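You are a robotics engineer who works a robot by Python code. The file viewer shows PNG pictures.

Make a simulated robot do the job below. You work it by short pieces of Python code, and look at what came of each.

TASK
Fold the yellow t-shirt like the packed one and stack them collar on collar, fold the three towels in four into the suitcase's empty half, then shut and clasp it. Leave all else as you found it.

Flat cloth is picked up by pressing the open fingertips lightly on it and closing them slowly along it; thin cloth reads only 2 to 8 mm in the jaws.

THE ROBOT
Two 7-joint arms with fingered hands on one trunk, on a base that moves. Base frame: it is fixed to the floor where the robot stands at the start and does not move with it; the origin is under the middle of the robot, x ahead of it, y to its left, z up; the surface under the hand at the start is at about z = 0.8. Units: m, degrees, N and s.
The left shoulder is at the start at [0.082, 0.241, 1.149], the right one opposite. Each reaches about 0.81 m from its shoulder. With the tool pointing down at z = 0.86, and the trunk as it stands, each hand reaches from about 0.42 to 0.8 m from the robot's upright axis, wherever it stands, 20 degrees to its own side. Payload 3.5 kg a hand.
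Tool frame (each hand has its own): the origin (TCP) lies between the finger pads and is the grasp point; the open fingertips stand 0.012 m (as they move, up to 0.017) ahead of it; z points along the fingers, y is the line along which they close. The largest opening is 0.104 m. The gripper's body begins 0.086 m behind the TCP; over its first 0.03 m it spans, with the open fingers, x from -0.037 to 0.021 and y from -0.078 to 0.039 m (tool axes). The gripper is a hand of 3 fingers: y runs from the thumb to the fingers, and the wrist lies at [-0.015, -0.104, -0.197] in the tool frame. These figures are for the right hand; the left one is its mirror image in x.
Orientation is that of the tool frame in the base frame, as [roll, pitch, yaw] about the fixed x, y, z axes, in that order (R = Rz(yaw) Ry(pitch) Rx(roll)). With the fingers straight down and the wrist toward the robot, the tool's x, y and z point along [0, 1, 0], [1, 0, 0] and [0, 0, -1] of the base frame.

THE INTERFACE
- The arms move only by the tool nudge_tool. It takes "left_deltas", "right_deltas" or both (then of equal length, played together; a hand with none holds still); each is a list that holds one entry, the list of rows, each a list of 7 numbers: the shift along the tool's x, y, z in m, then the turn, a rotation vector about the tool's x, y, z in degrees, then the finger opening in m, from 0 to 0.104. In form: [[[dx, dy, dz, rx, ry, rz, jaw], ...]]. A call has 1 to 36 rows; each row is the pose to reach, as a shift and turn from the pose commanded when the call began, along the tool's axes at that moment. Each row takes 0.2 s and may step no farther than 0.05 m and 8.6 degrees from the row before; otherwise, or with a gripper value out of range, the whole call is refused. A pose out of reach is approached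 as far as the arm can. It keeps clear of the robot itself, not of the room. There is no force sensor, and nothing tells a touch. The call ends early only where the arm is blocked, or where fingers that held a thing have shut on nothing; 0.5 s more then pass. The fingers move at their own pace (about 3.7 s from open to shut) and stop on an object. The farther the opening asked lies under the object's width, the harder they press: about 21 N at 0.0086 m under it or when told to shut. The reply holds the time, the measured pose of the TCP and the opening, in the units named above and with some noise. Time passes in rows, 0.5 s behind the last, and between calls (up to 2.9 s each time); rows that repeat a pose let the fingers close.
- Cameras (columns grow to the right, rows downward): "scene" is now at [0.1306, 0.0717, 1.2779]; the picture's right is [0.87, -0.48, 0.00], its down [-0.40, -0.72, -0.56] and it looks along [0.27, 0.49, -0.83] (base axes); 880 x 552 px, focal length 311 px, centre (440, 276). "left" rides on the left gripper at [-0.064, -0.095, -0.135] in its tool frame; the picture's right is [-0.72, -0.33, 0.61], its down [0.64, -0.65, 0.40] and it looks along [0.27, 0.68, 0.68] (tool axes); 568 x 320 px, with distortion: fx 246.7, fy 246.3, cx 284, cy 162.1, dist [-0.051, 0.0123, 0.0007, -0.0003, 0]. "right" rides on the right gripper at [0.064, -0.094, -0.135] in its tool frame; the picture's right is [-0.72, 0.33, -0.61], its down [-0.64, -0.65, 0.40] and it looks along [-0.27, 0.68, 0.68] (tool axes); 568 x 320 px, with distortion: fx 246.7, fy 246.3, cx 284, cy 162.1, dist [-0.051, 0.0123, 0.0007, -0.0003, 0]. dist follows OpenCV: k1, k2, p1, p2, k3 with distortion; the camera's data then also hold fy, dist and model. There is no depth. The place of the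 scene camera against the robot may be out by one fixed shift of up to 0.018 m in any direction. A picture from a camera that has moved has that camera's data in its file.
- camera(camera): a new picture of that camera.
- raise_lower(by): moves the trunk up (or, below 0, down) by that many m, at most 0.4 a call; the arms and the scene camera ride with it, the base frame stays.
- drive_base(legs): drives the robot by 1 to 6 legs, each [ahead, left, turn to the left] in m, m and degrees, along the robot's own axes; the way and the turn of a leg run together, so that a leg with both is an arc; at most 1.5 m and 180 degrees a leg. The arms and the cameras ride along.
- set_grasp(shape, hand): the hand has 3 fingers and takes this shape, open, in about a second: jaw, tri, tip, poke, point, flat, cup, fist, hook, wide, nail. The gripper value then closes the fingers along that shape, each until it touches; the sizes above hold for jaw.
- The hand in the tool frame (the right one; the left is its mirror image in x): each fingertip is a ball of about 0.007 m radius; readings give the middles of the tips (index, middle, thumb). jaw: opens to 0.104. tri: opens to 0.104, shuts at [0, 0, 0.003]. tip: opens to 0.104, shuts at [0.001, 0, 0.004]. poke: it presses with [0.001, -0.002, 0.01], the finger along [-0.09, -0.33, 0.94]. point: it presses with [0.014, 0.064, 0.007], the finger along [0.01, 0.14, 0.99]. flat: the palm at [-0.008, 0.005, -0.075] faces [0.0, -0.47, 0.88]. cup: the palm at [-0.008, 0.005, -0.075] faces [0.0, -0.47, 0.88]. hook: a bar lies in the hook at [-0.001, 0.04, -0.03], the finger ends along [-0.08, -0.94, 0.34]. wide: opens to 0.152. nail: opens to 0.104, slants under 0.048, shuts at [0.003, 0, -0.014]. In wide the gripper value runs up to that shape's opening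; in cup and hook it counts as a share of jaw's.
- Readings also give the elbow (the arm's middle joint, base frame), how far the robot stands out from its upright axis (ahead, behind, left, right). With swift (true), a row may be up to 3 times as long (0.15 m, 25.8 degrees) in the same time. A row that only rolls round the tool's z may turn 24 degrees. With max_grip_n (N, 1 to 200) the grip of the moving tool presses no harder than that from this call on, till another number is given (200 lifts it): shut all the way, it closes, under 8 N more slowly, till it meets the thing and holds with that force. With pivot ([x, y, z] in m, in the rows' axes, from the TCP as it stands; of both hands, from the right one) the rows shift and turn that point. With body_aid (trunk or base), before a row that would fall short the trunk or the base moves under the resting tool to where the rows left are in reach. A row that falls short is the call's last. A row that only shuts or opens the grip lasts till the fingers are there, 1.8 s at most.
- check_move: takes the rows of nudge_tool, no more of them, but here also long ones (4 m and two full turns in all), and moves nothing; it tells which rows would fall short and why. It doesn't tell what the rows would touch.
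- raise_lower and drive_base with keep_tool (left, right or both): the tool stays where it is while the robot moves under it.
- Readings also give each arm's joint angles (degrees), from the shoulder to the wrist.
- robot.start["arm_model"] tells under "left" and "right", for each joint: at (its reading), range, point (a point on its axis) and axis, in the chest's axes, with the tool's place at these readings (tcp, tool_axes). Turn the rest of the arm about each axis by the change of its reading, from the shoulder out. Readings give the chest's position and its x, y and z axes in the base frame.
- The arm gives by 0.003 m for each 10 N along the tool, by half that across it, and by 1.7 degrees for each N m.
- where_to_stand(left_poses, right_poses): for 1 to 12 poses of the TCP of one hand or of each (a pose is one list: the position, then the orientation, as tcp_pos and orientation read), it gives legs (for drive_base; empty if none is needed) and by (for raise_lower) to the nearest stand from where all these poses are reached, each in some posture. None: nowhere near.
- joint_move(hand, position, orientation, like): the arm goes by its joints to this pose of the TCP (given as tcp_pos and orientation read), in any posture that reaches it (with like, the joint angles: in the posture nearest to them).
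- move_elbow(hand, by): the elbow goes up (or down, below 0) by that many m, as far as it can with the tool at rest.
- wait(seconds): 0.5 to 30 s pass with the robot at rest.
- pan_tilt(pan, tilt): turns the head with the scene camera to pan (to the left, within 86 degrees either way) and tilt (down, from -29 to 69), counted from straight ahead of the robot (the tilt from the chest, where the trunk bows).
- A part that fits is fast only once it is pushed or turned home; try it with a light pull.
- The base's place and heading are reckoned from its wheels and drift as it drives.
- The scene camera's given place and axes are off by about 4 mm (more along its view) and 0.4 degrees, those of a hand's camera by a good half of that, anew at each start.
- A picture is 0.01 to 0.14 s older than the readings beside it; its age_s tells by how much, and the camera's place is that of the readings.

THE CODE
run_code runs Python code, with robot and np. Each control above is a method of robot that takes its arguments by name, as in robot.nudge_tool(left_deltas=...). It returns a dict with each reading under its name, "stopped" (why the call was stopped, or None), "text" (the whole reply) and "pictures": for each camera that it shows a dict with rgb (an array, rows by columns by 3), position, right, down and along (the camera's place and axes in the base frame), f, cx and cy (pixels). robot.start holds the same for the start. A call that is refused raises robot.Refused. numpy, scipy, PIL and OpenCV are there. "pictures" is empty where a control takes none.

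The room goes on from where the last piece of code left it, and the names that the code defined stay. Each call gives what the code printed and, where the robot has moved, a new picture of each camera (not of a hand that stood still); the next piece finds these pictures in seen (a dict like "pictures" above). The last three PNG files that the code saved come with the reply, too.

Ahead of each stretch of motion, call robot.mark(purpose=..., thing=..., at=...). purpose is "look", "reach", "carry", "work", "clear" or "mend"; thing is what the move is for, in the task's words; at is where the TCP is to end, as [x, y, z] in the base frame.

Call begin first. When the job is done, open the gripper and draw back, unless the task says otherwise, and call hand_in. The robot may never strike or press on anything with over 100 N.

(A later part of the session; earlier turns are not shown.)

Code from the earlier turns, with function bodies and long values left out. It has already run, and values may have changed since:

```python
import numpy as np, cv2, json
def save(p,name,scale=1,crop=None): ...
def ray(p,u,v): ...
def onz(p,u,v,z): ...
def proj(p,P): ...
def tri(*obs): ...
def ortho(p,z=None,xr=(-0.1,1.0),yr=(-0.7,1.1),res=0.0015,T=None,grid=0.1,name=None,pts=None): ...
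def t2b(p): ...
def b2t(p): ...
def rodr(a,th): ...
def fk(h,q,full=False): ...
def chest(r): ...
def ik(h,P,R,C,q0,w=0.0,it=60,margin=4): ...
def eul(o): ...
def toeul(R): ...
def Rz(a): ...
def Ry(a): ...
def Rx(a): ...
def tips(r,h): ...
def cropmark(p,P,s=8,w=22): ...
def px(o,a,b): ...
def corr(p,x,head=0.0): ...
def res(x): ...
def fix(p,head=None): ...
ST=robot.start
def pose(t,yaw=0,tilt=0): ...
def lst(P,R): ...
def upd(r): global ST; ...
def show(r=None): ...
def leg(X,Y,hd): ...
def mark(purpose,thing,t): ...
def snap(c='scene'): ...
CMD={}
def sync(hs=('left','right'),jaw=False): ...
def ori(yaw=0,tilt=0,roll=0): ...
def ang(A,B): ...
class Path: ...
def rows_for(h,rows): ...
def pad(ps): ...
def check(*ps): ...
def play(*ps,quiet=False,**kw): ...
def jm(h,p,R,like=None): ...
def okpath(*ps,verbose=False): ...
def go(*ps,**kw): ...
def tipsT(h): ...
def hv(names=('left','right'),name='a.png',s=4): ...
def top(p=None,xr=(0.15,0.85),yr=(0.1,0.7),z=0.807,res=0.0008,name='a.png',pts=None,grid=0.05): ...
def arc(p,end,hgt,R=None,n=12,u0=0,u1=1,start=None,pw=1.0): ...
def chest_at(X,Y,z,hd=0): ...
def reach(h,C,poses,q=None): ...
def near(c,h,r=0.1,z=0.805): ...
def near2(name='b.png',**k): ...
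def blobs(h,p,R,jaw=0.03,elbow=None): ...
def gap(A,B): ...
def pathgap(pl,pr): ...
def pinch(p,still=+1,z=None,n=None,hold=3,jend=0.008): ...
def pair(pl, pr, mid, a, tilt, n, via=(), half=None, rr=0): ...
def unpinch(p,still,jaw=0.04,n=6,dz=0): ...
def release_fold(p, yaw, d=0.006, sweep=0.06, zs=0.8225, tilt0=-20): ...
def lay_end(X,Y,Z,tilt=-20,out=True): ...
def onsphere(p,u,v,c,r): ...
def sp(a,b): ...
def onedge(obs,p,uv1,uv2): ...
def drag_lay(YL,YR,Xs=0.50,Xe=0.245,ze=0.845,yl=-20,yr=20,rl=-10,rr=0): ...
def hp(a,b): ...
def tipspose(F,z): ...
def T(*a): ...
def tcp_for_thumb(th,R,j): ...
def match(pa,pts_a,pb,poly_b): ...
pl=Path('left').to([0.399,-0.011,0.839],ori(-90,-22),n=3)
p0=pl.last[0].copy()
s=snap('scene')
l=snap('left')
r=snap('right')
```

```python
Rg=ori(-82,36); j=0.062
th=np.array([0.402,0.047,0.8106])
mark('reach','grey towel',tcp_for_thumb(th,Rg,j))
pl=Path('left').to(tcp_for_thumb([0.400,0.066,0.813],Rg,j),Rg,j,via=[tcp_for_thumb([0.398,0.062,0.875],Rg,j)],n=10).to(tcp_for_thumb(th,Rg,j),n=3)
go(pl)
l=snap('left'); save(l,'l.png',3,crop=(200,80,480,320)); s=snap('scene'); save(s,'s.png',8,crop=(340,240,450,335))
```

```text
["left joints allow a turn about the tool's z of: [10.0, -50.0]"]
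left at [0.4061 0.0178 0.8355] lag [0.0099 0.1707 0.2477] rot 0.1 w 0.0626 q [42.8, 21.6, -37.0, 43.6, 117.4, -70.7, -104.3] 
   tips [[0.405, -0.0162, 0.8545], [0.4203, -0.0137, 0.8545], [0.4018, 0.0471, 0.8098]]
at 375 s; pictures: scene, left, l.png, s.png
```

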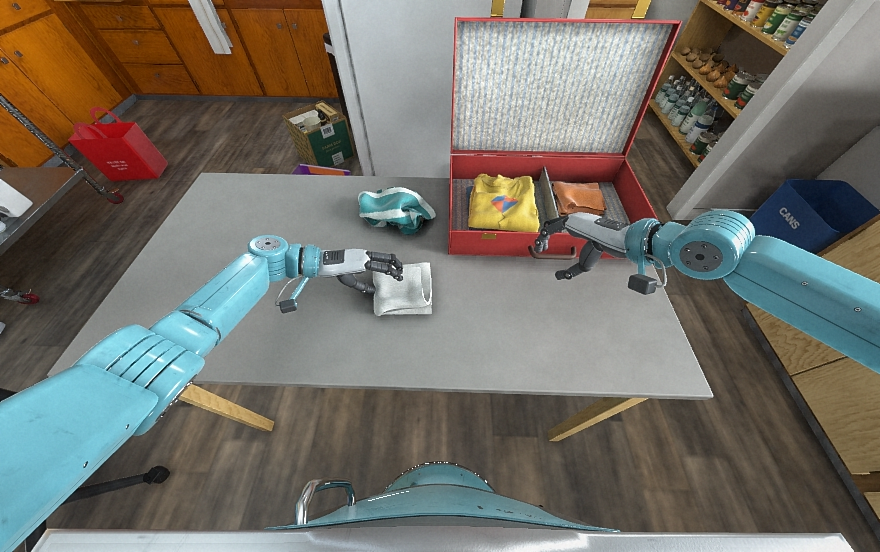

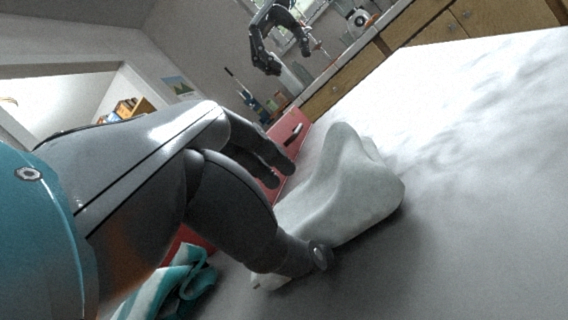

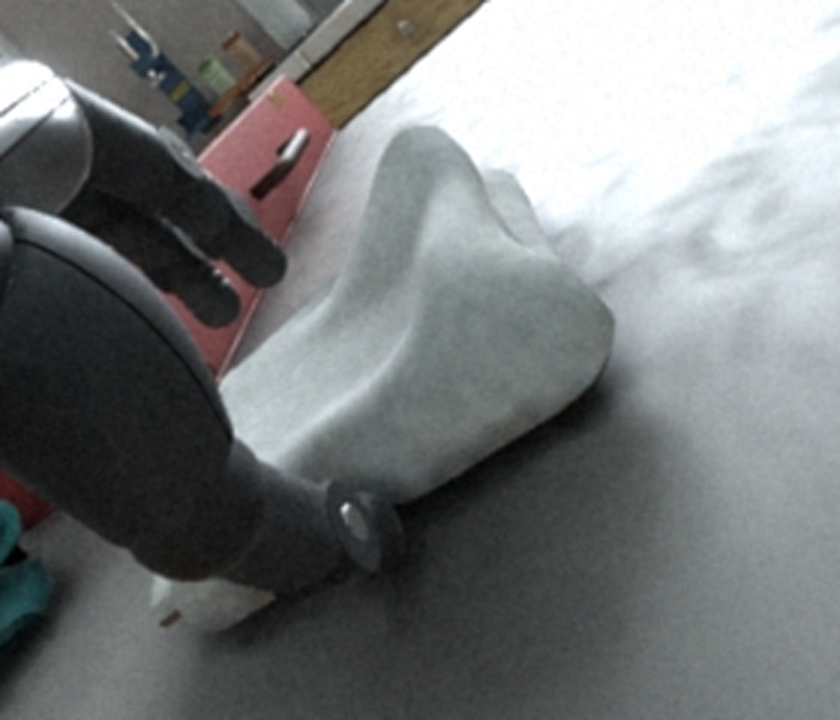

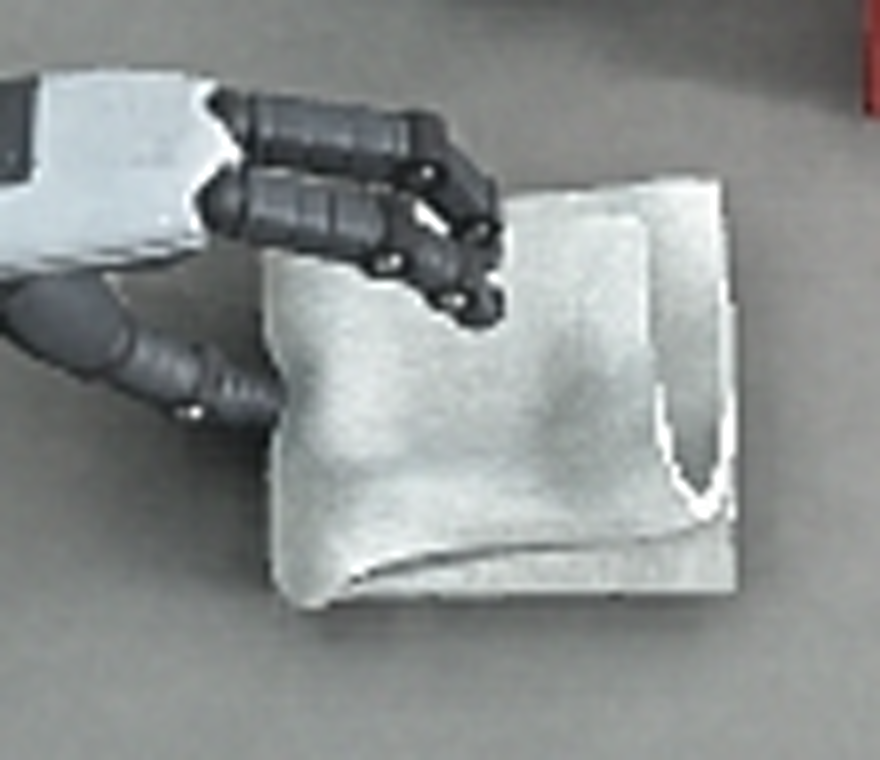

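```python
pl=Path('left')
js=[0.056,0.05,0.044,0.038,0.032,0.026,0.020,0.0,0.0]; eff=[0.056,0.05,0.044,0.038,0.032,0.026,0.020,0.015,0.013]
for i,(jj,e) in enumerate(zip(js,eff)):
    u=min(1,(i+1)/3); R=ori(-82,36-7*u+5*max(0,(i-4)/4))
    pl.add(tcp_for_thumb(th+[0.001*u,-0.007*u,0.0003],R,e),R,jj)
pl.hold(2); go(pl)
l=snap('left'); save(l,'l.png',3,crop=(200,80,480,320)); s=snap('scene'); save(s,'s.png',8,crop=(340,240,450,335))
```

```text
["left joints allow a turn about the tool's z of: [10.0, -50.0]"]
left at [0.4051 0.0297 0.8227] lag [ 0.7272 -0.1618  1.8987] rot 0.4 w 0.0026 q [43.9, 21.8, -39.1, 40.0, 118.2, -71.0, -106.7] 
   tips [[0.4009, 0.017, 0.8237], [0.4176, 0.0185, 0.825], [0.4032, 0.0389, 0.8114]]
at 378 s; pictures: scene, left, l.png, s.png
```

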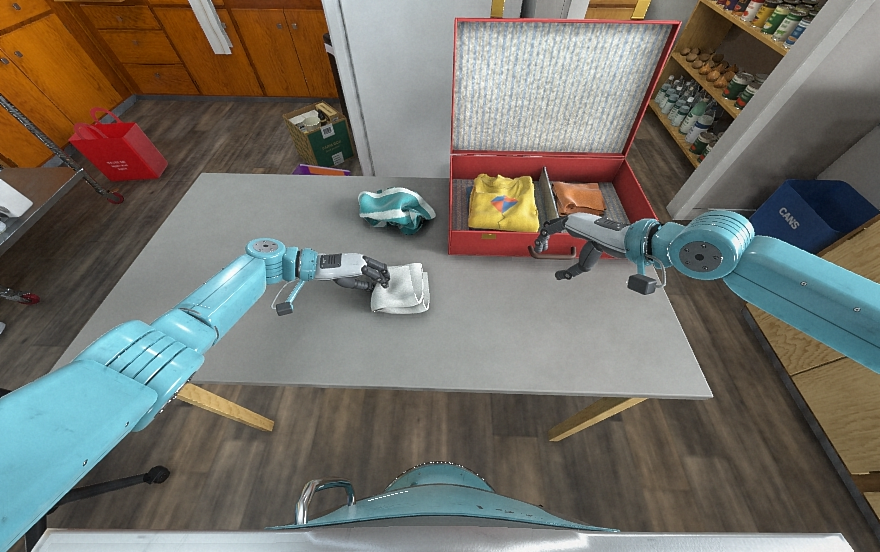

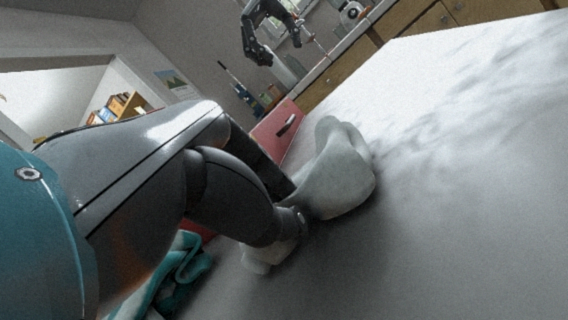

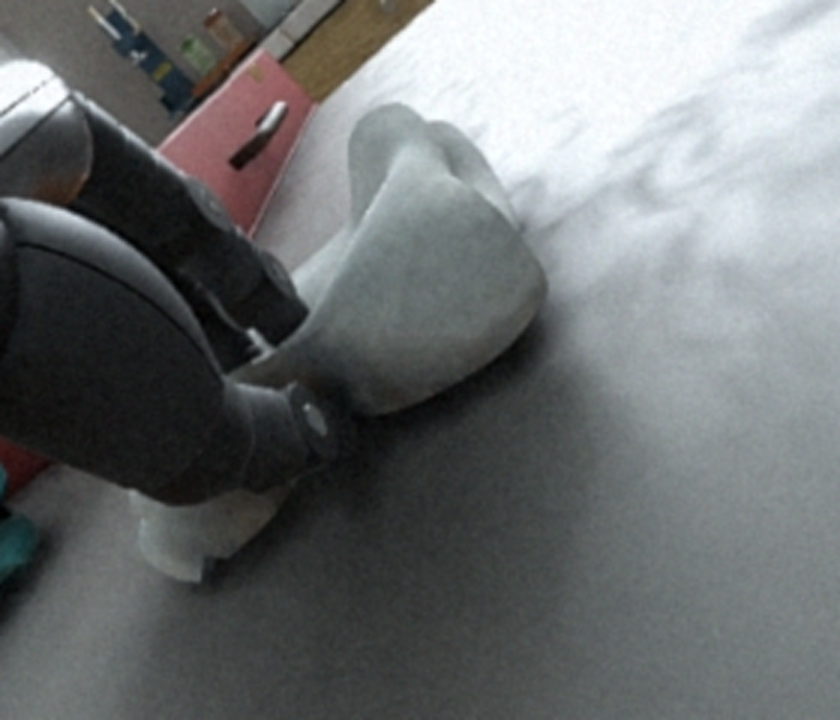

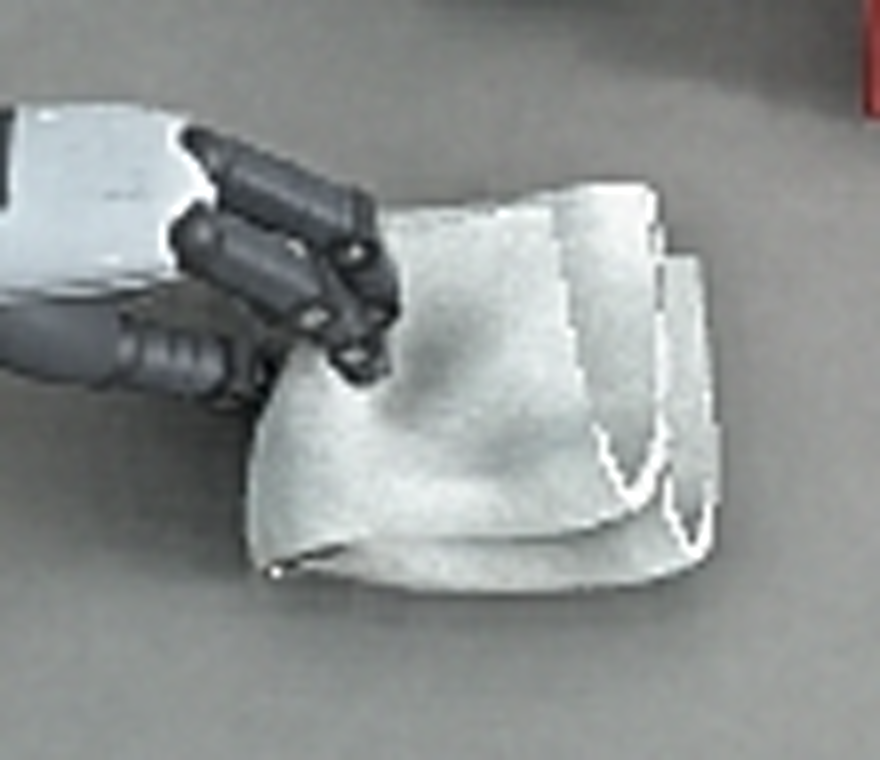

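```python
mark('carry','grey towel',[0.41,-0.05,0.98])
pl=Path('left').to([0.41,-0.05,0.985],ori(-84,36),via=[[0.405,0.022,0.86],[0.407,-0.005,0.93]],n=12)
go(pl)
l=snap('left'); save(l,'l.png',2); s=snap('scene'); save(s,'s.png',6,crop=(340,190,480,320)); r=snap('right'); save(r,'r.png',2)
```

```text
["left joints allow a turn about the tool's z of: [110.0, -30.0]"]
left at [ 0.4099 -0.0505  0.986 ] lag [-0.1315 -0.4518  1.    ] rot 0.4 w 0.0027 q [48.8, 28.0, -42.4, 76.0, 112.4, -60.4, -72.0] 
   tips [[0.4099, -0.0617, 0.9892], [0.4223, -0.0601, 0.9878], [0.4096, -0.0441, 0.9784]]
at 381 s; pictures: scene, left, l.png, s.png, r.png
```

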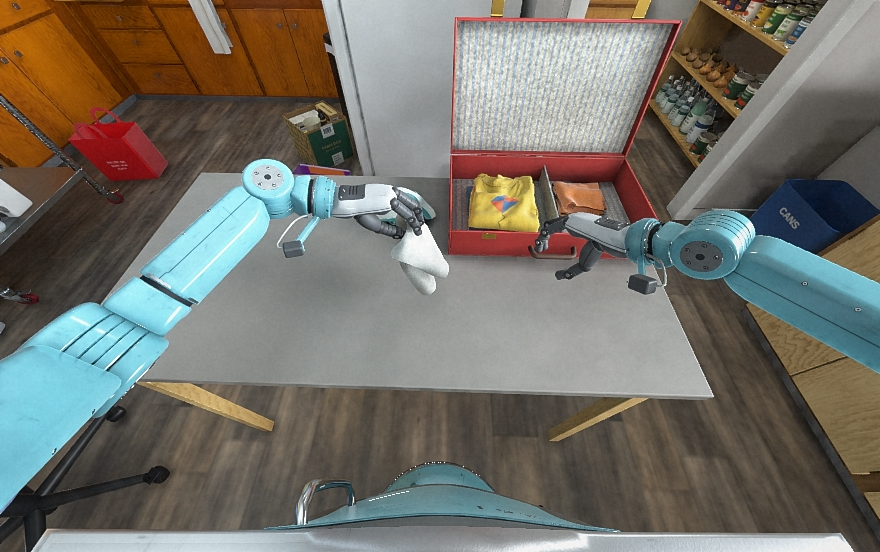

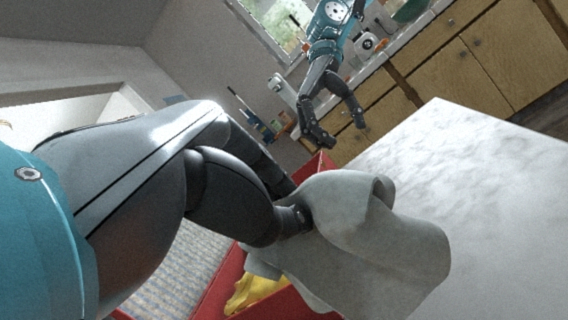

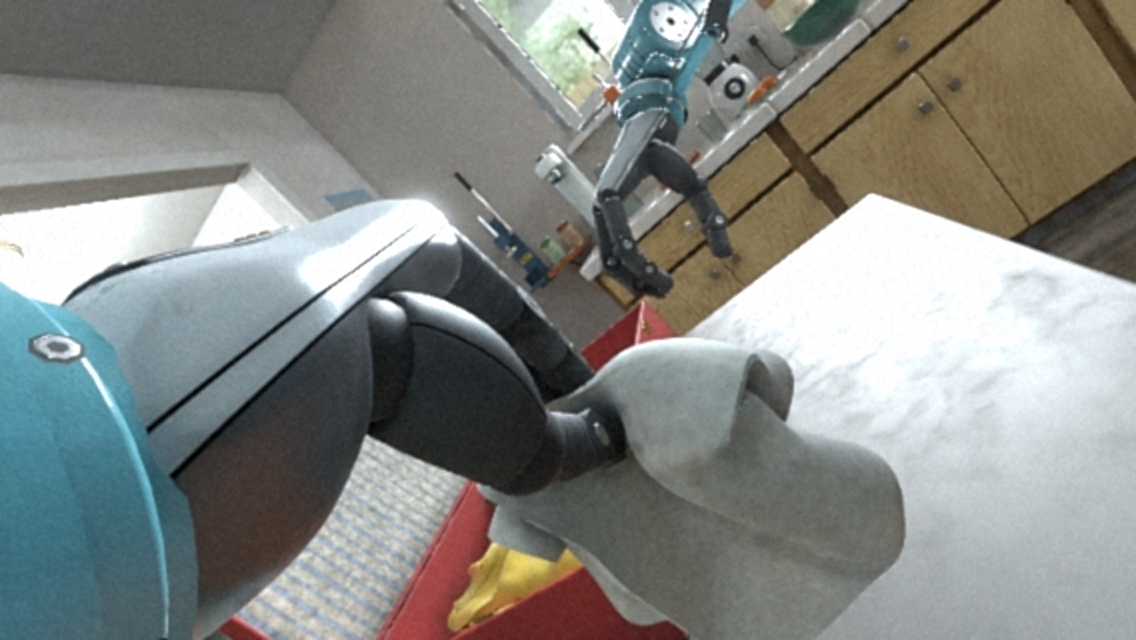

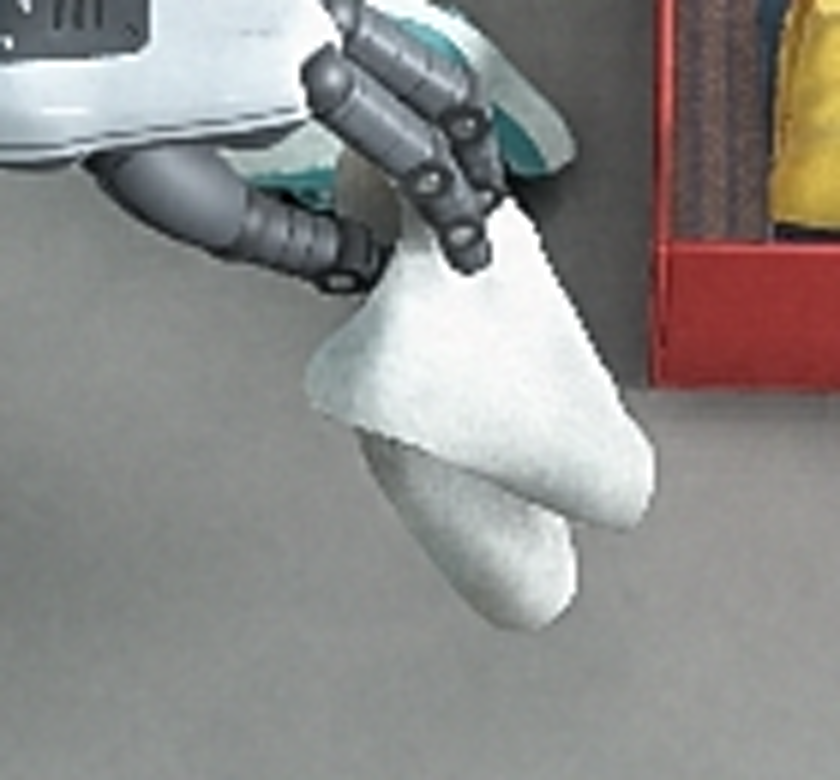

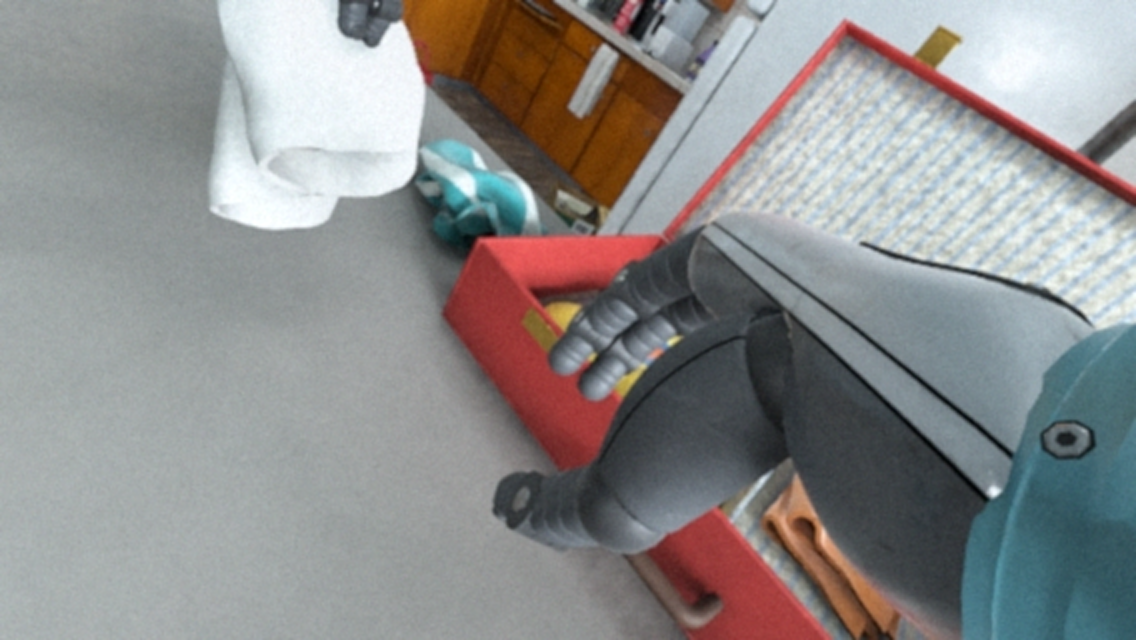

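```python
poses=[([0.577,-0.535,0.97],ori(-90,36)),([0.577,-0.50,0.89],ori(-90,32)),([0.577,-0.45,0.832],ori(-90,24)),([0.577,-0.475,0.835],ori(-90,10))]
for X,Y,z,hd in [(-0.02,-0.40,1.257,0),(-0.02,-0.46,1.257,0),(-0.02,-0.40,1.19,0),(-0.03,-0.36,1.257,-20),(-0.03,-0.36,1.19,-20)]:
    print(X,Y,z,hd); reach('left',chest_at(X,Y,z,hd),poses)
```

```text
-0.02 -0.4 1.257 0
left [ 0.577 -0.535  0.97 ] [ 67. -12. -37.  21. 102. -64. -92.] err 0.032 elbow [ 0.3  -0.24  1.14]
left [ 0.577 -0.5    0.89 ] [ 61.  -9. -35.  21.  98. -65. -97.] err 0.049 elbow [ 0.29 -0.22  1.11]
left [ 0.577 -0.45   0.832] [ 59.  -6. -37.  21.  93. -64. -98.] err 0.057 elbow [ 0.29 -0.21  1.1 ]
left [ 0.577 -0.475  0.835] [ 63. -10. -49.  21.  84. -60. -84.] err 0.057 elbow [ 0.29 -0.23  1.11]
-0.02 -0.46 1.257 0
left [ 0.577 -0.535  0.97 ] [ 68.  -6. -31.  21. 100. -71. -94.] err 0.017 elbow [ 0.31 -0.27  1.14]
left [ 0.577 -0.5    0.89 ] [ 61.  -4. -30.  21.  95. -71. -99.] err 0.036 elbow [ 0.3  -0.25  1.11]
left [ 0.577 -0.45   0.832] [  59.   -1.  -33.   21.   91.  -70. -101.] err 0.047 elbow [ 0.29 -0.24  1.1 ]
left [ 0.577 -0.475  0.835] [ 63.  -5. -43.  21.  83. -65. -88.] err 0.040 elbow [ 0.3  -0.27  1.11]
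-0.02 -0.4 1.19 0
left [ 0.577 -0.535  0.97 ] [ 75. -10. -38.  26. 102. -66. -83.] err 0.000 elbow [ 0.33 -0.23  1.09]
left [ 0.577 -0.5    0.89 ] [ 76. -13. -29.   6.  96. -69. -99.] err 0.005 elbow [ 0.33 -0.24  1.1 ]
left [ 0.577 -0.45   0.832] [  73.  -10.  -32.    6.   91.  -69. -101.] err 0.010 elbow [ 0.33 -0.23  1.09]
left [ 0.577 -0.475  0.835] [ 78. -16. -45.   6.  87. -65. -87.] err 0.012 elbow [ 0.33 -0.26  1.11]
-0.03 -0.36 1.257 -20
left [ 0.577 -0.535  0.97 ] [ 55.  10. -26.  48.  95. -61. -77.] err 0.000 elbow [ 0.35 -0.2   1.08]
left [ 0.577 -0.5    0.89 ] [ 53.   8. -19.  34.  91. -64. -91.] err 0.000 elbow [ 0.34 -0.21  1.07]
left [ 0.577 -0.45   0.832] [ 54.   9. -18.  26.  86. -65. -97.] err 0.000 elbow [ 0.35 -0.2   1.08]
left [ 0.577 -0.475  0.835] [ 59.   7. -34.  29.  79. -60. -79.] err 0.000 elbow [ 0.35 -0.22  1.1 ]
-0.03 -0.36 1.19 -20
left [ 0.577 -0.535  0.97 ] [ 58.  17. -31.  67.  94. -59. -59.] err 0.000 elbow [ 0.37 -0.17  1.02]
left [ 0.577 -0.5    0.89 ] [ 51.  17. -27.  62.  92. -62. -69.] err 0.000 elbow [ 0.35 -0.16  0.99]
left [ 0.577 -0.45   0.832] [ 49.  21. -28.  60.  89. -64. -72.] err 0.000 elbow [ 0.35 -0.14  0.98]
left [ 0.577 -0.475  0.835] [ 59.  20. -44.  59.  81. -62. -56.] err 0.000 elbow [ 0.37 -0.16  1.02]
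at 381 s; pictures: none, as the robot has not moved
```

```python
for uv in [(745,310),(830,440),(668,218),(731,240),(790,290)]: print(uv,b2t(onz(s,*uv,0.0)).round(2))
print({k:v for k,v in ST.items() if k not in('pictures','text')})
for X,Y,z,hd in [(-0.04,-0.33,1.257,-27),(-0.03,-0.34,1.257,-25)]:
    print(X,Y,z,hd); reach('left',chest_at(X,Y,z,hd),poses)
```

```text
(745, 310) [ 0.81 -1.65  0.  ]
(830, 440) [ 0.22 -1.66  0.  ]
(668, 218) [ 1.47 -1.54  0.  ]
(731, 240) [ 1.28 -1.83  0.  ]
(790, 290) [ 0.93 -1.96  0.  ]
{'stopped': None, 't': 380.5, 'left_tcp_pos': [0.3968, 0.1144, 0.986], 'left_orientation': [143.9, -0.3, 28.9], 'left_width': 0.0027, 'left_shape': 'jaw', 'left_fingertips': [[-0.0011, 0.0109, 0.004], [0.0114, 0.0098, 0.005], [0.0003, -0.0096, 0.0024]], 'left_joint angles': [48.8, 28.0, -42.4, 76.0, 112.4, -60.4, -72.0], 'left_elbow': [0.033, 0.3, 1.071], 'right_tcp_pos': [0.4678, -0.1272, 0.9502], 'right_orientation': [164.6, -14.3, 146.9], 'right_width': 0.0453, 'right_shape': 'jaw', 'right_fingertips': [[0.0057, 0.0288, 0.004], [-0.0111, 0.0299, 0.0041], [0.0, -0.03, 0.003]], 'right_joint angles': [42.2, 60.5, -53.0, 109.2, 69.1, -33.3, 11.7], 'right_elbow': [0.286, -0.524, 1.131], "left joints allow a turn about the tool's z of": [110.0, -30.0], 'trunk travel left (down, up)': [-0.352, 0.402], 'robot x, y, heading': [-0.0602, -0.1332, 23.1], 'stands out': [0.56, 0.24, 0.44, 0.57], 'chest position': [-0.031, -0.1247, 1.2573], 'chest axes': [[0.916, 0.3909, -0.09], [-0.3925, 0.9198, 0.0], [0.0828, 0.0353, 0.9959]], 'head pan, tilt': [0.0, 55.0]}
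-0.04 -0.33 1.257 -27
left [ 0.577 -0.535  0.97 ] [ 52.  15. -22.  53.  93. -59. -74.] err 0.000 elbow [ 0.36 -0.19  1.07]
left [ 0.577 -0.5    0.89 ] [ 49.  13. -15.  42.  90. -62. -86.] err 0.000 elbow [ 0.34 -0.19  1.06]
left [ 0.577 -0.45   0.832] [ 47.  15. -15.  36.  85. -63. -90.] err 0.000 elbow [ 0.34 -0.18  1.06]
left [ 0.577 -0.475  0.835] [ 54.  13. -31.  37.  77. -59. -73.] err 0.000 elbow [ 0.36 -0.2   1.08]
-0.03 -0.34 1.257 -25
left [ 0.577 -0.535  0.97 ] [ 51.  15. -24.  55.  93. -58. -72.] err 0.000 elbow [ 0.36 -0.18  1.07]
left [ 0.577 -0.5    0.89 ] [ 48.  13. -18.  45.  90. -62. -85.] err 0.000 elbow [ 0.35 -0.19  1.05]
left [ 0.577 -0.45   0.832] [ 46.  15. -18.  40.  86. -63. -89.] err 0.000 elbow [ 0.34 -0.17  1.05]
left [ 0.577 -0.475  0.835] [ 53.  14. -34.  41.  78. -59. -71.] err 0.000 elbow [ 0.36 -0.2   1.08]
at 381 s; pictures: none, as the robot has not moved
```

```python
mark('carry','grey towel',[0.577,-0.52,1.04])
pl=Path('left').to([0.44,-0.03,1.045],ori(-70,36),n=6); pr=Path('right').to([0.37,-0.30,1.0],ori(50,20,15),n=6); print(pathgap(pl,pr)); go(pl,pr)
r=robot.drive_base(legs=[leg(-0.03,-0.34,-25)]); upd(r); show(); sync()
s=snap('scene'); save(s,'s.png',1.5); r=snap('right'); save(r,'r.png',2)
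```

```text
(0.21, 0)
["left joints allow a turn about the tool's z of: [130.0, -20.0]", "right joints allow a turn about the tool's z of: [180.0, -150.0]"]
left at [ 0.439 -0.03   1.046] lag [-0.951   0.0429  1.    ] rot 0.5 w 0.0026 q [51.4, 35.3, -43.0, 88.0, 105.1, -47.2, -52.4] 
   tips [[0.4417, -0.0406, 1.0488], [0.4535, -0.0363, 1.0478], [0.4394, -0.0228, 1.0375]]
right at [ 0.3704 -0.2999  1.0011] lag [0.4462 0.116  1.1   ] rot 0.2 w 0.0453 q [45.8, 60.1, -47.4, 102.1, 106.5, -44.6, -30.8] 
   tips [[0.3834, -0.2743, 1.0087], [0.3974, -0.2828, 1.0049], [0.3524, -0.3202, 0.9881]]
left t [ 0.4953 -0.5115  1.0458] o [143.6, -0.2, 17.9] w 0.0026 q [51.4, 35.3, -43.0, 88.0, 105.1, -47.1, -52.4]
right t [ 0.3181 -0.727   1.0008] o [159.4, -13.8, 142.9] w 0.0453 q [45.7, 60.2, -47.4, 102.1, 106.6, -44.5, -30.9]
t= 385.5 base [-0.0309 -0.3409] -1.9 chest [-0.0033 -0.3576  1.2581] pitch 5.1 [-0.352, 0.402] [0.58, 0.24, 0.48, 0.57]
at 386 s; pictures: scene, right, left, s.png, r.png
```

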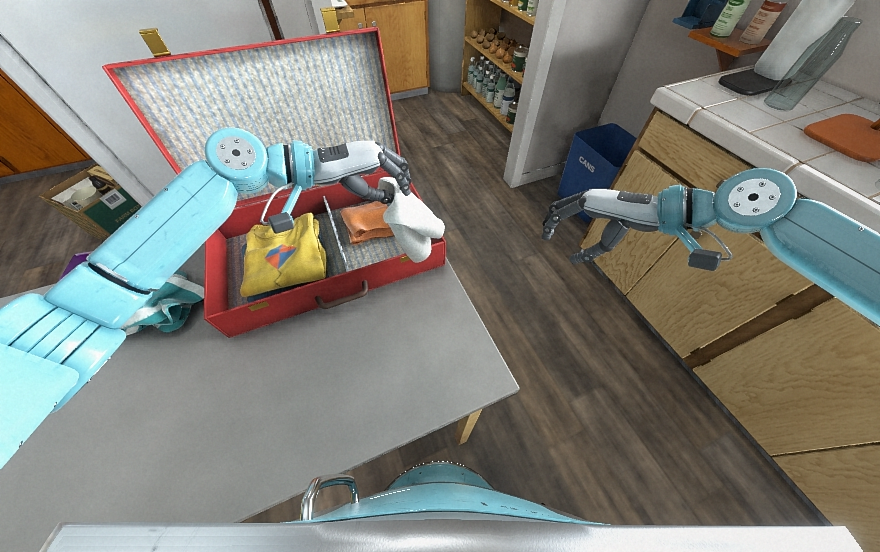

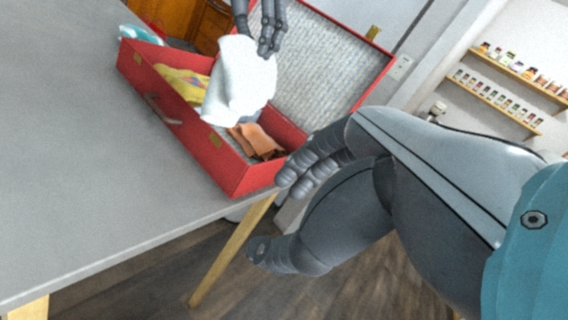

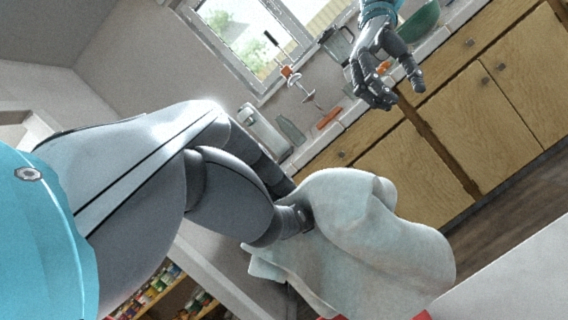

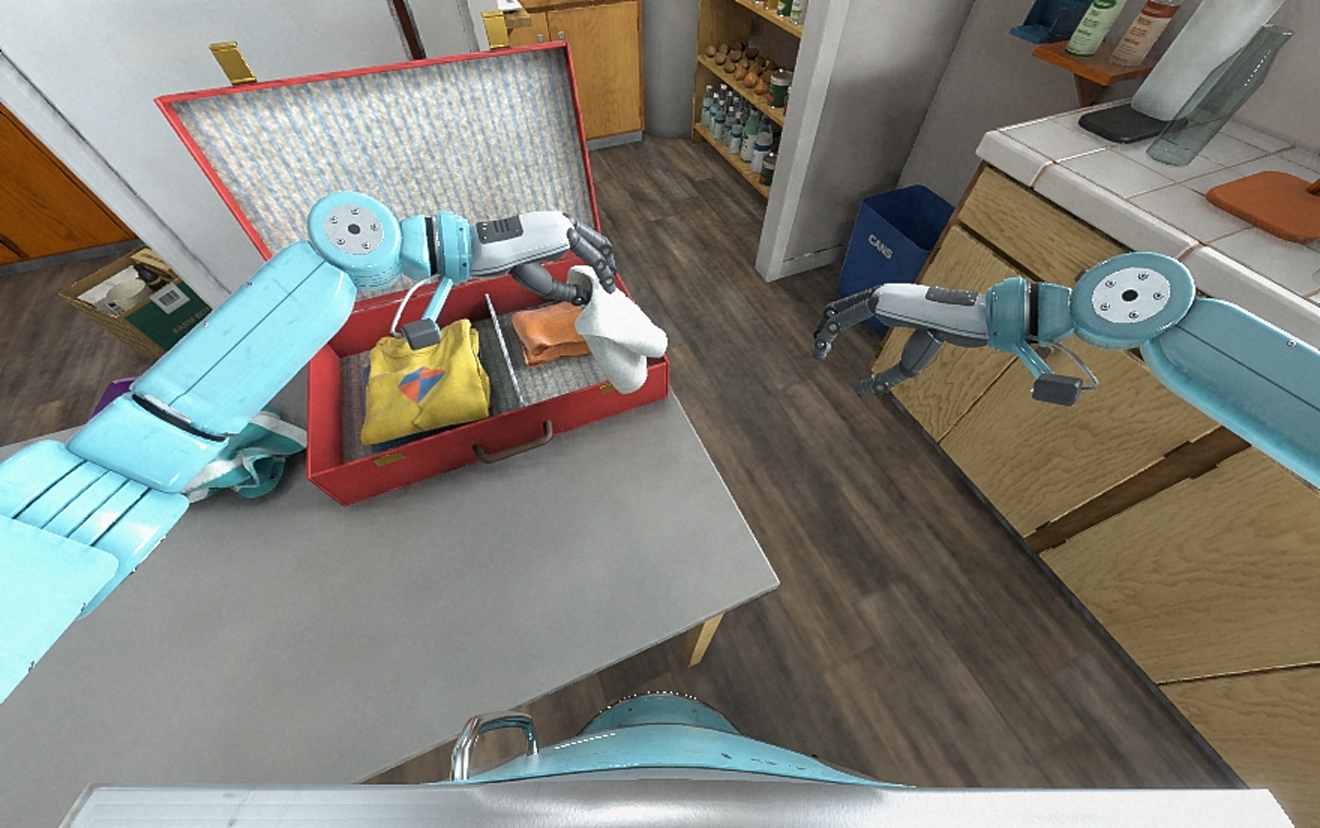

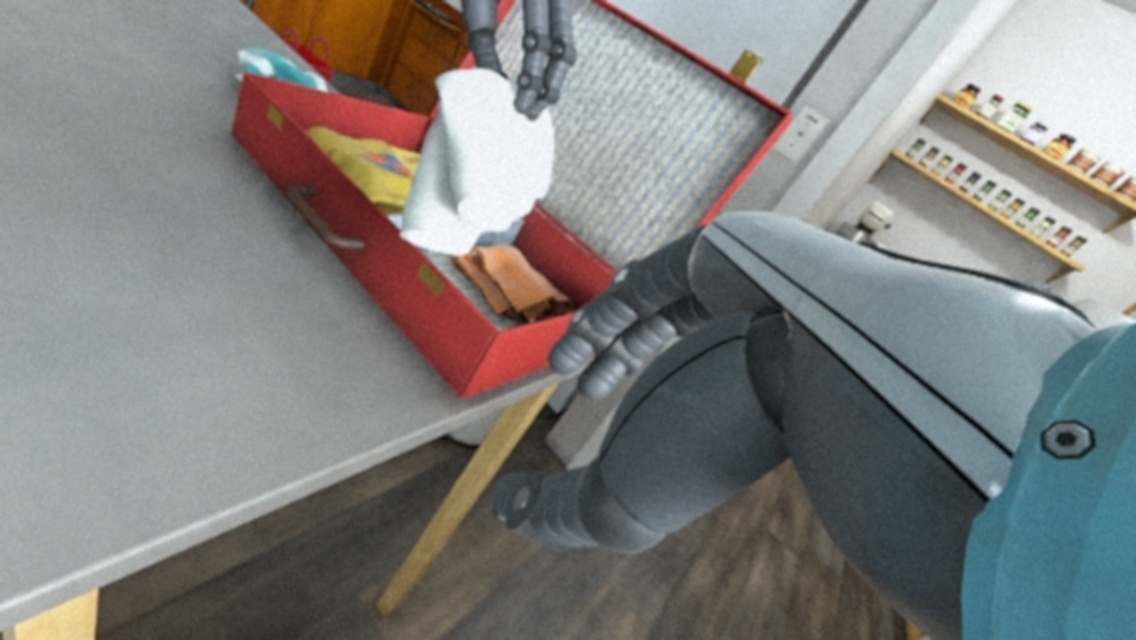

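```python
l=snap('left')
print('rim FL',b2t(onz(s,205,318.5,0.884)),'FR',b2t(onz(s,445,239,0.884)),T((s,445,239),(r,249.5,166)),T((s,205,318.5),(r,122,37)))
print('table corner',b2t(onz(s,519,389,0.802)))
print('bottom near',T((s,418,261),(r,201,118)),T((s,419,260),(l,451,282)))
print('top near',T((s,442,234),(r,233,112)))
print('fold near',T((s,385,218),(r,219,40)))
print(CMD['left'][0])
save(s,'s.png',6,crop=(320,150,470,290)); save(r,'r.png',6,crop=(170,10,320,180))
```

```text
rim FL [ 0.5128 -0.1234  0.884 ] FR [ 0.5041 -0.6041  0.884 ] (array([ 0.5016, -0.6029,  0.8864]), ([0.00048768661832700687, 0.00048768661832730974],)) (array([ 0.5199, -0.1201,  0.8781]), ([0.0017607680464252434, 0.001760768046425223],))
table corner [ 0.1776 -0.6019  0.802 ]
bottom near (array([ 0.4435, -0.5176,  0.9247]), ([0.0011772849095055599, 0.0011772849095055664],)) (array([ 0.4486, -0.52  ,  0.9137]), ([0.0032501981143091816, 0.0032501981143091083],))
top near (array([ 0.4442, -0.5681,  0.972 ]), ([0.001745257576057517, 0.0017452575760576],))
fold near (array([ 0.4636, -0.4746,  1.0339]), ([0.0011348654205186257, 0.0011348654205186439],))
[ 0.4953 -0.5115  1.0458]
at 386 s; pictures: s.png, r.png
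```

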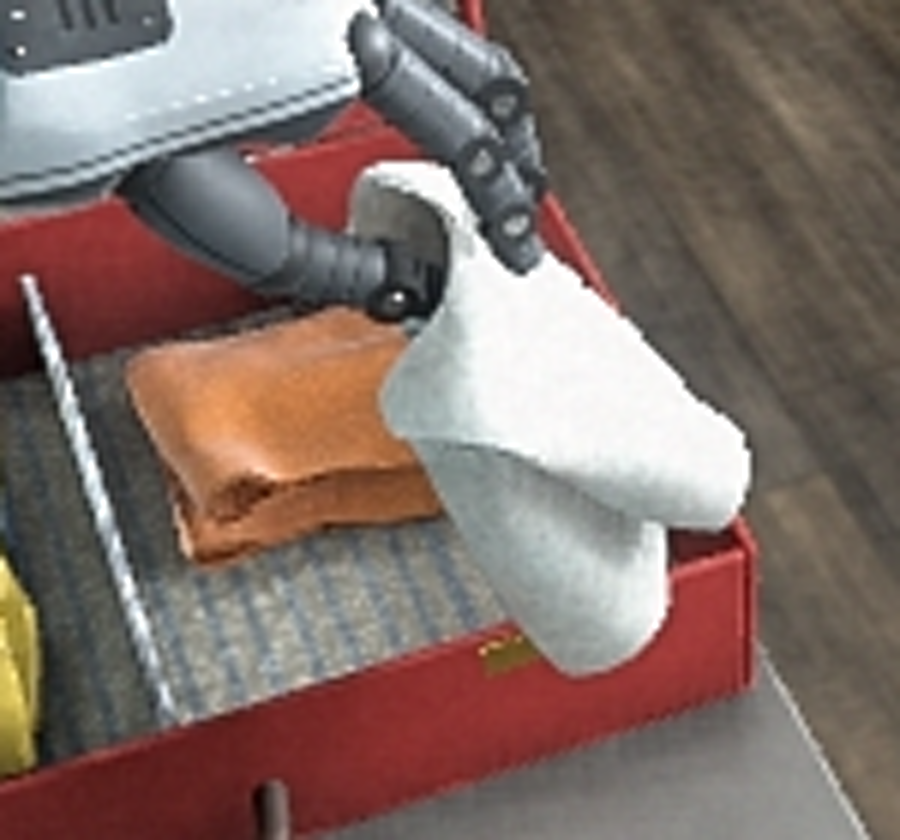

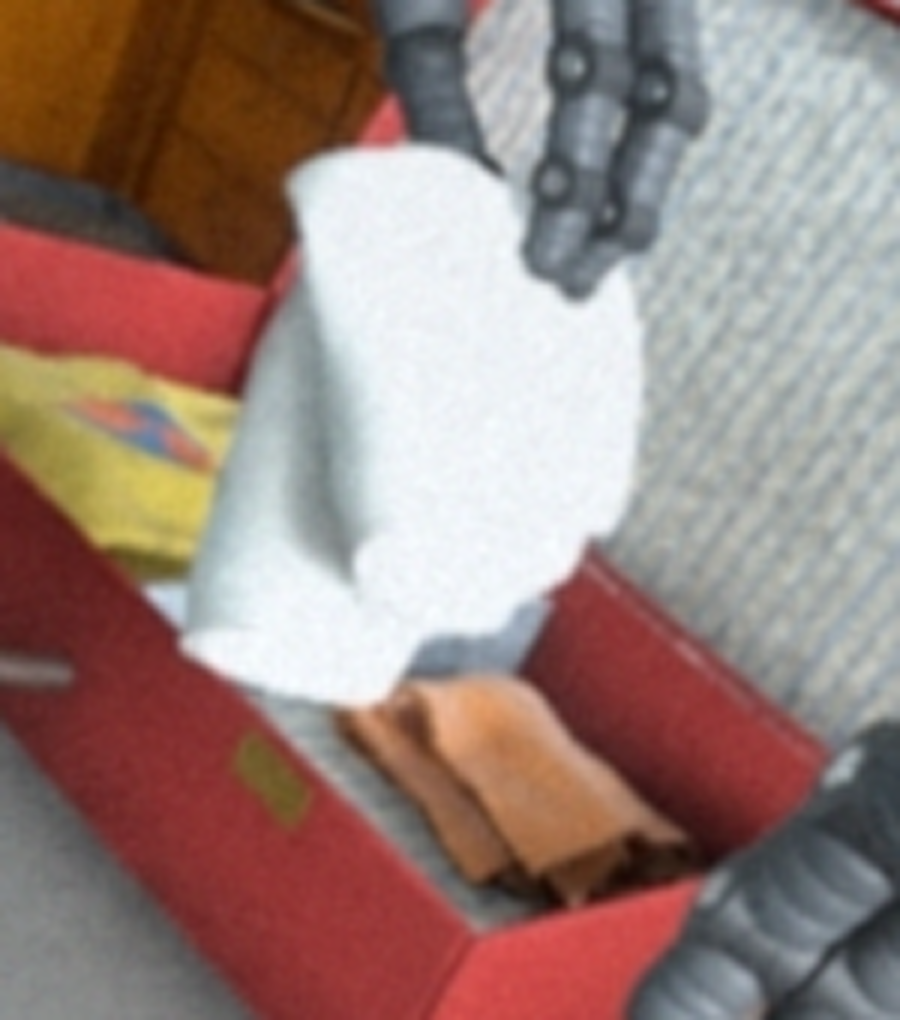

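```python
def toolpt(p,u,v,h,x=0.0):
    o,d=ray(p,u,v); P=np.array(ST[h+'_tcp_pos']); R=eul(ST[h+'_orientation']); o=R.T@(o-P); d=R.T@d
    return (o+d*(x-o[0])/d[0]).round(3)
for n_,uv in dict(dist=(395,275),mid=(285,255),prox=(210,205),base=(160,170)).items(): print(n_,toolpt(s,320+uv[0]/6,150+uv[1]/6,'left'))
print('divider top',b2t(onz(s,320+28/6,150+280/6,0.865)),b2t(onz(s,320+165/6,150+705/6,0.865)))
print('orange front-left bottom',b2t(onz(s,320+195/6,150+562/6,0.813)),b2t(onz(s,320+430/6,150+520/6,0.813)))
```

```text
dist [ 0.    -0.015 -0.016]
mid [ 0.    -0.029 -0.044]
prox [ 0.    -0.029 -0.07 ]
base [ 0.    -0.029 -0.086]
divider top [ 0.7771 -0.3966  0.865 ] [ 0.5333 -0.3897  0.865 ]
orange front-left bottom [ 0.6434 -0.4192  0.813 ] [ 0.6248 -0.5146  0.813 ]
at 386 s; pictures: none, as the robot has not moved
```

```python
Xg=0.583
mark('carry','grey towel',[Xg,-0.455,0.836])
pl=Path('left').to([Xg+0.004,-0.535,0.955],ori(-86,26),via=[[0.565,-0.525,1.035],[Xg+0.004,-0.533,1.0]],n=10)
pl.to([Xg,-0.456,0.838],ori(-86,20),via=[[Xg+0.003,-0.522,0.925],[Xg+0.001,-0.485,0.897],[Xg,-0.463,0.863]],n=12)
go(pl)
s=snap('scene'); save(s,'s.png',6,crop=(310,160,470,300)); l=snap('left'); save(l,'l.png',2); r=snap('right'); save(r,'r.png',6,crop=(170,60,320,190))
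```

```text
["left joints allow a turn about the tool's z of: [10.0, -20.0]"]
left at [ 0.5824 -0.457   0.8386] lag [-0.6171 -1.0348  0.6   ] rot 0.4 w 0.0026 q [50.9, 22.5, -43.5, 43.8, 103.5, -50.4, -80.2] 
   tips [[0.5825, -0.4662, 0.8379], [0.5943, -0.4668, 0.8382], [0.5827, -0.4471, 0.8316]]
at 391 s; pictures: scene, left, s.png, l.png, r.png
```

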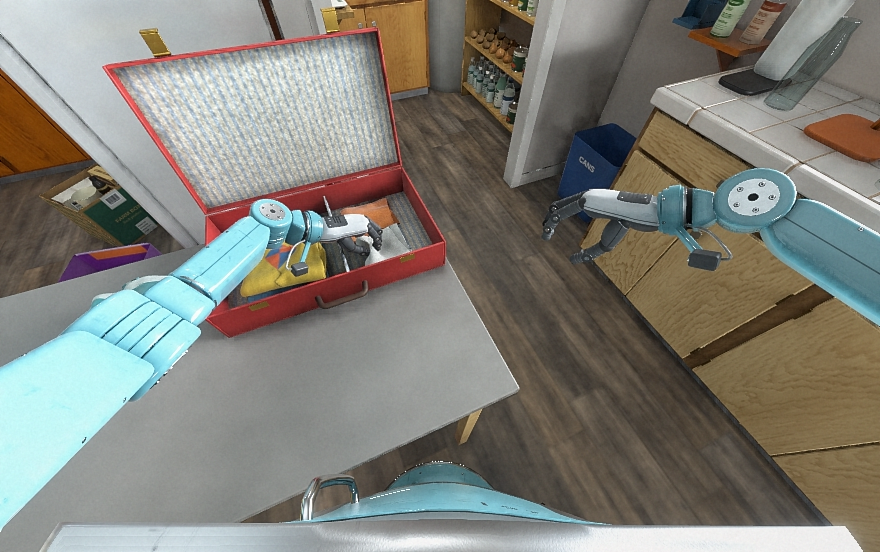

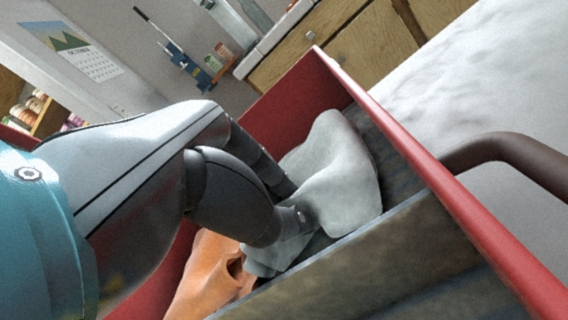

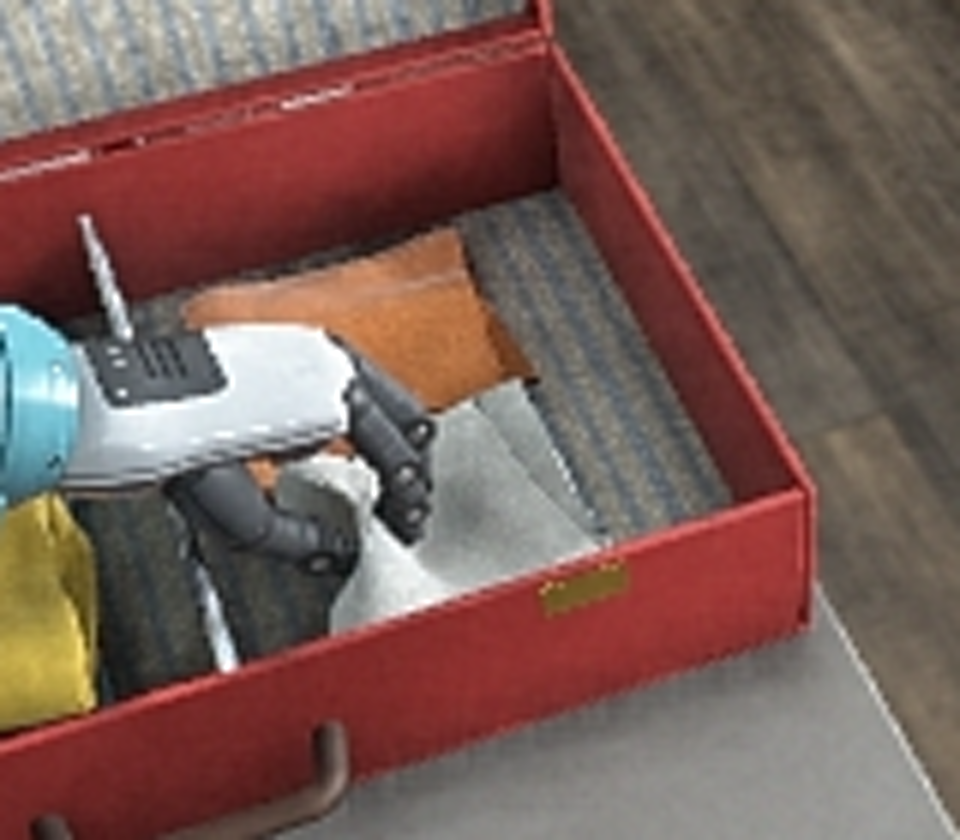

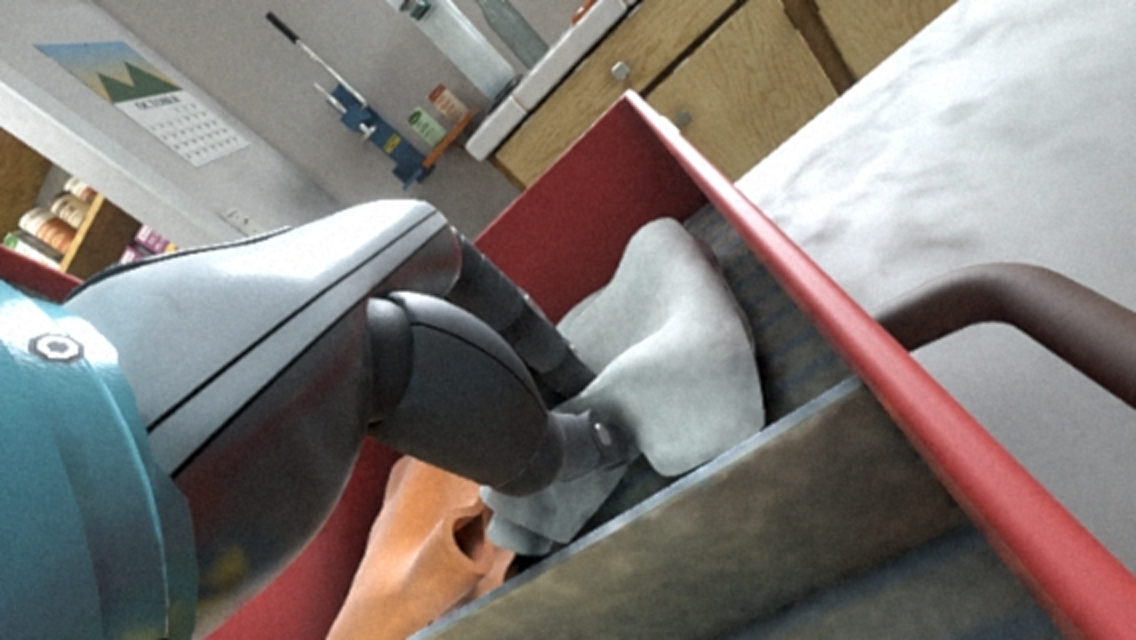

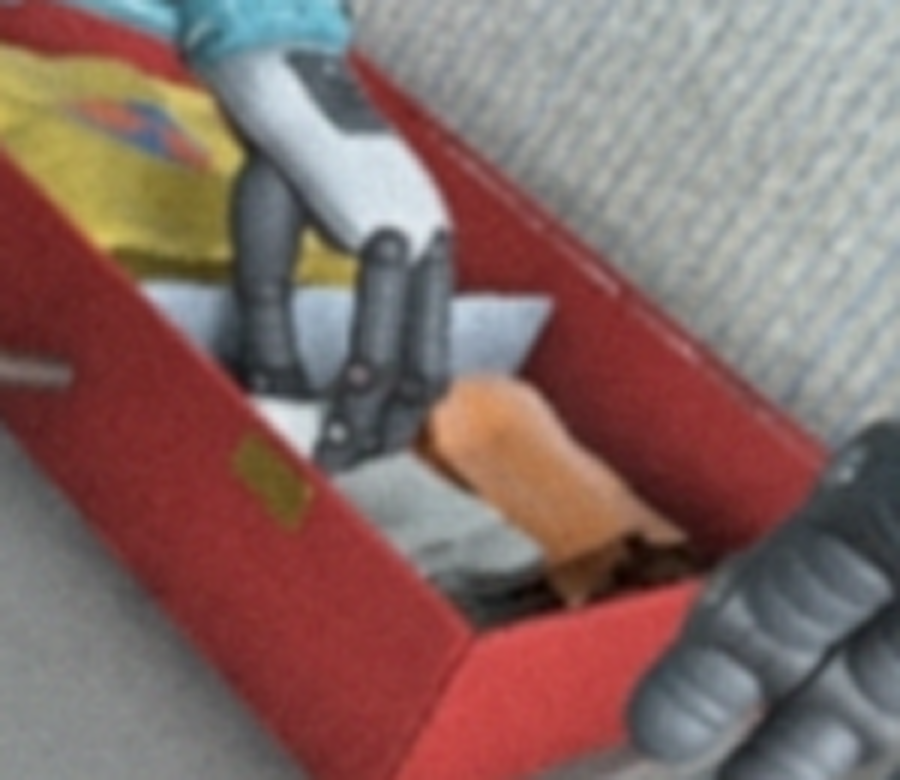

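```python
mark('clear','grey towel',[0.55,-0.44,0.97])
pl=Path('left').to([0.576,-0.456,0.834],ori(-87,18),n=2)
th=np.array([0.576,-0.446,0.8275])
for i,jj in enumerate([0.018,0.023,0.028,0.033,0.038,0.042]):
    u=(i+1)/6; R=ori(-87,18-7*u); pl.add(tcp_for_thumb(th+[0,0.004*u,0.003*u],R,jj),R,jj)
print(pl.last[0])
pl.to([0.50,-0.36,1.0],ori(-60,15),via=[[0.577,-0.467,0.87],[0.57,-0.455,0.93]],n=10)
go(pl)
s=snap('scene'); save(s,'s.png',6,crop=(310,160,470,300)); l=snap('left'); save(l,'l.png',2); r=snap('right'); save(r,'r.png',6,crop=(170,60,320,190))
```

```text
[ 0.5774 -0.4695  0.8384]
["left joints allow a turn about the tool's z of: [190.0, -140.0]"]
left at [ 0.4999 -0.3603  1.0006] lag [-0.0865 -0.3249  0.6   ] rot 0.1 w 0.0426 q [45.1, 63.1, -49.1, 119.8, 54.8, -44.8, 18.6] 
   tips [[0.5092, -0.3877, 1.0038], [0.5228, -0.379, 1.005], [0.4871, -0.3362, 0.9903]]
at 395 s; pictures: scene, left, s.png, l.png, r.png
```

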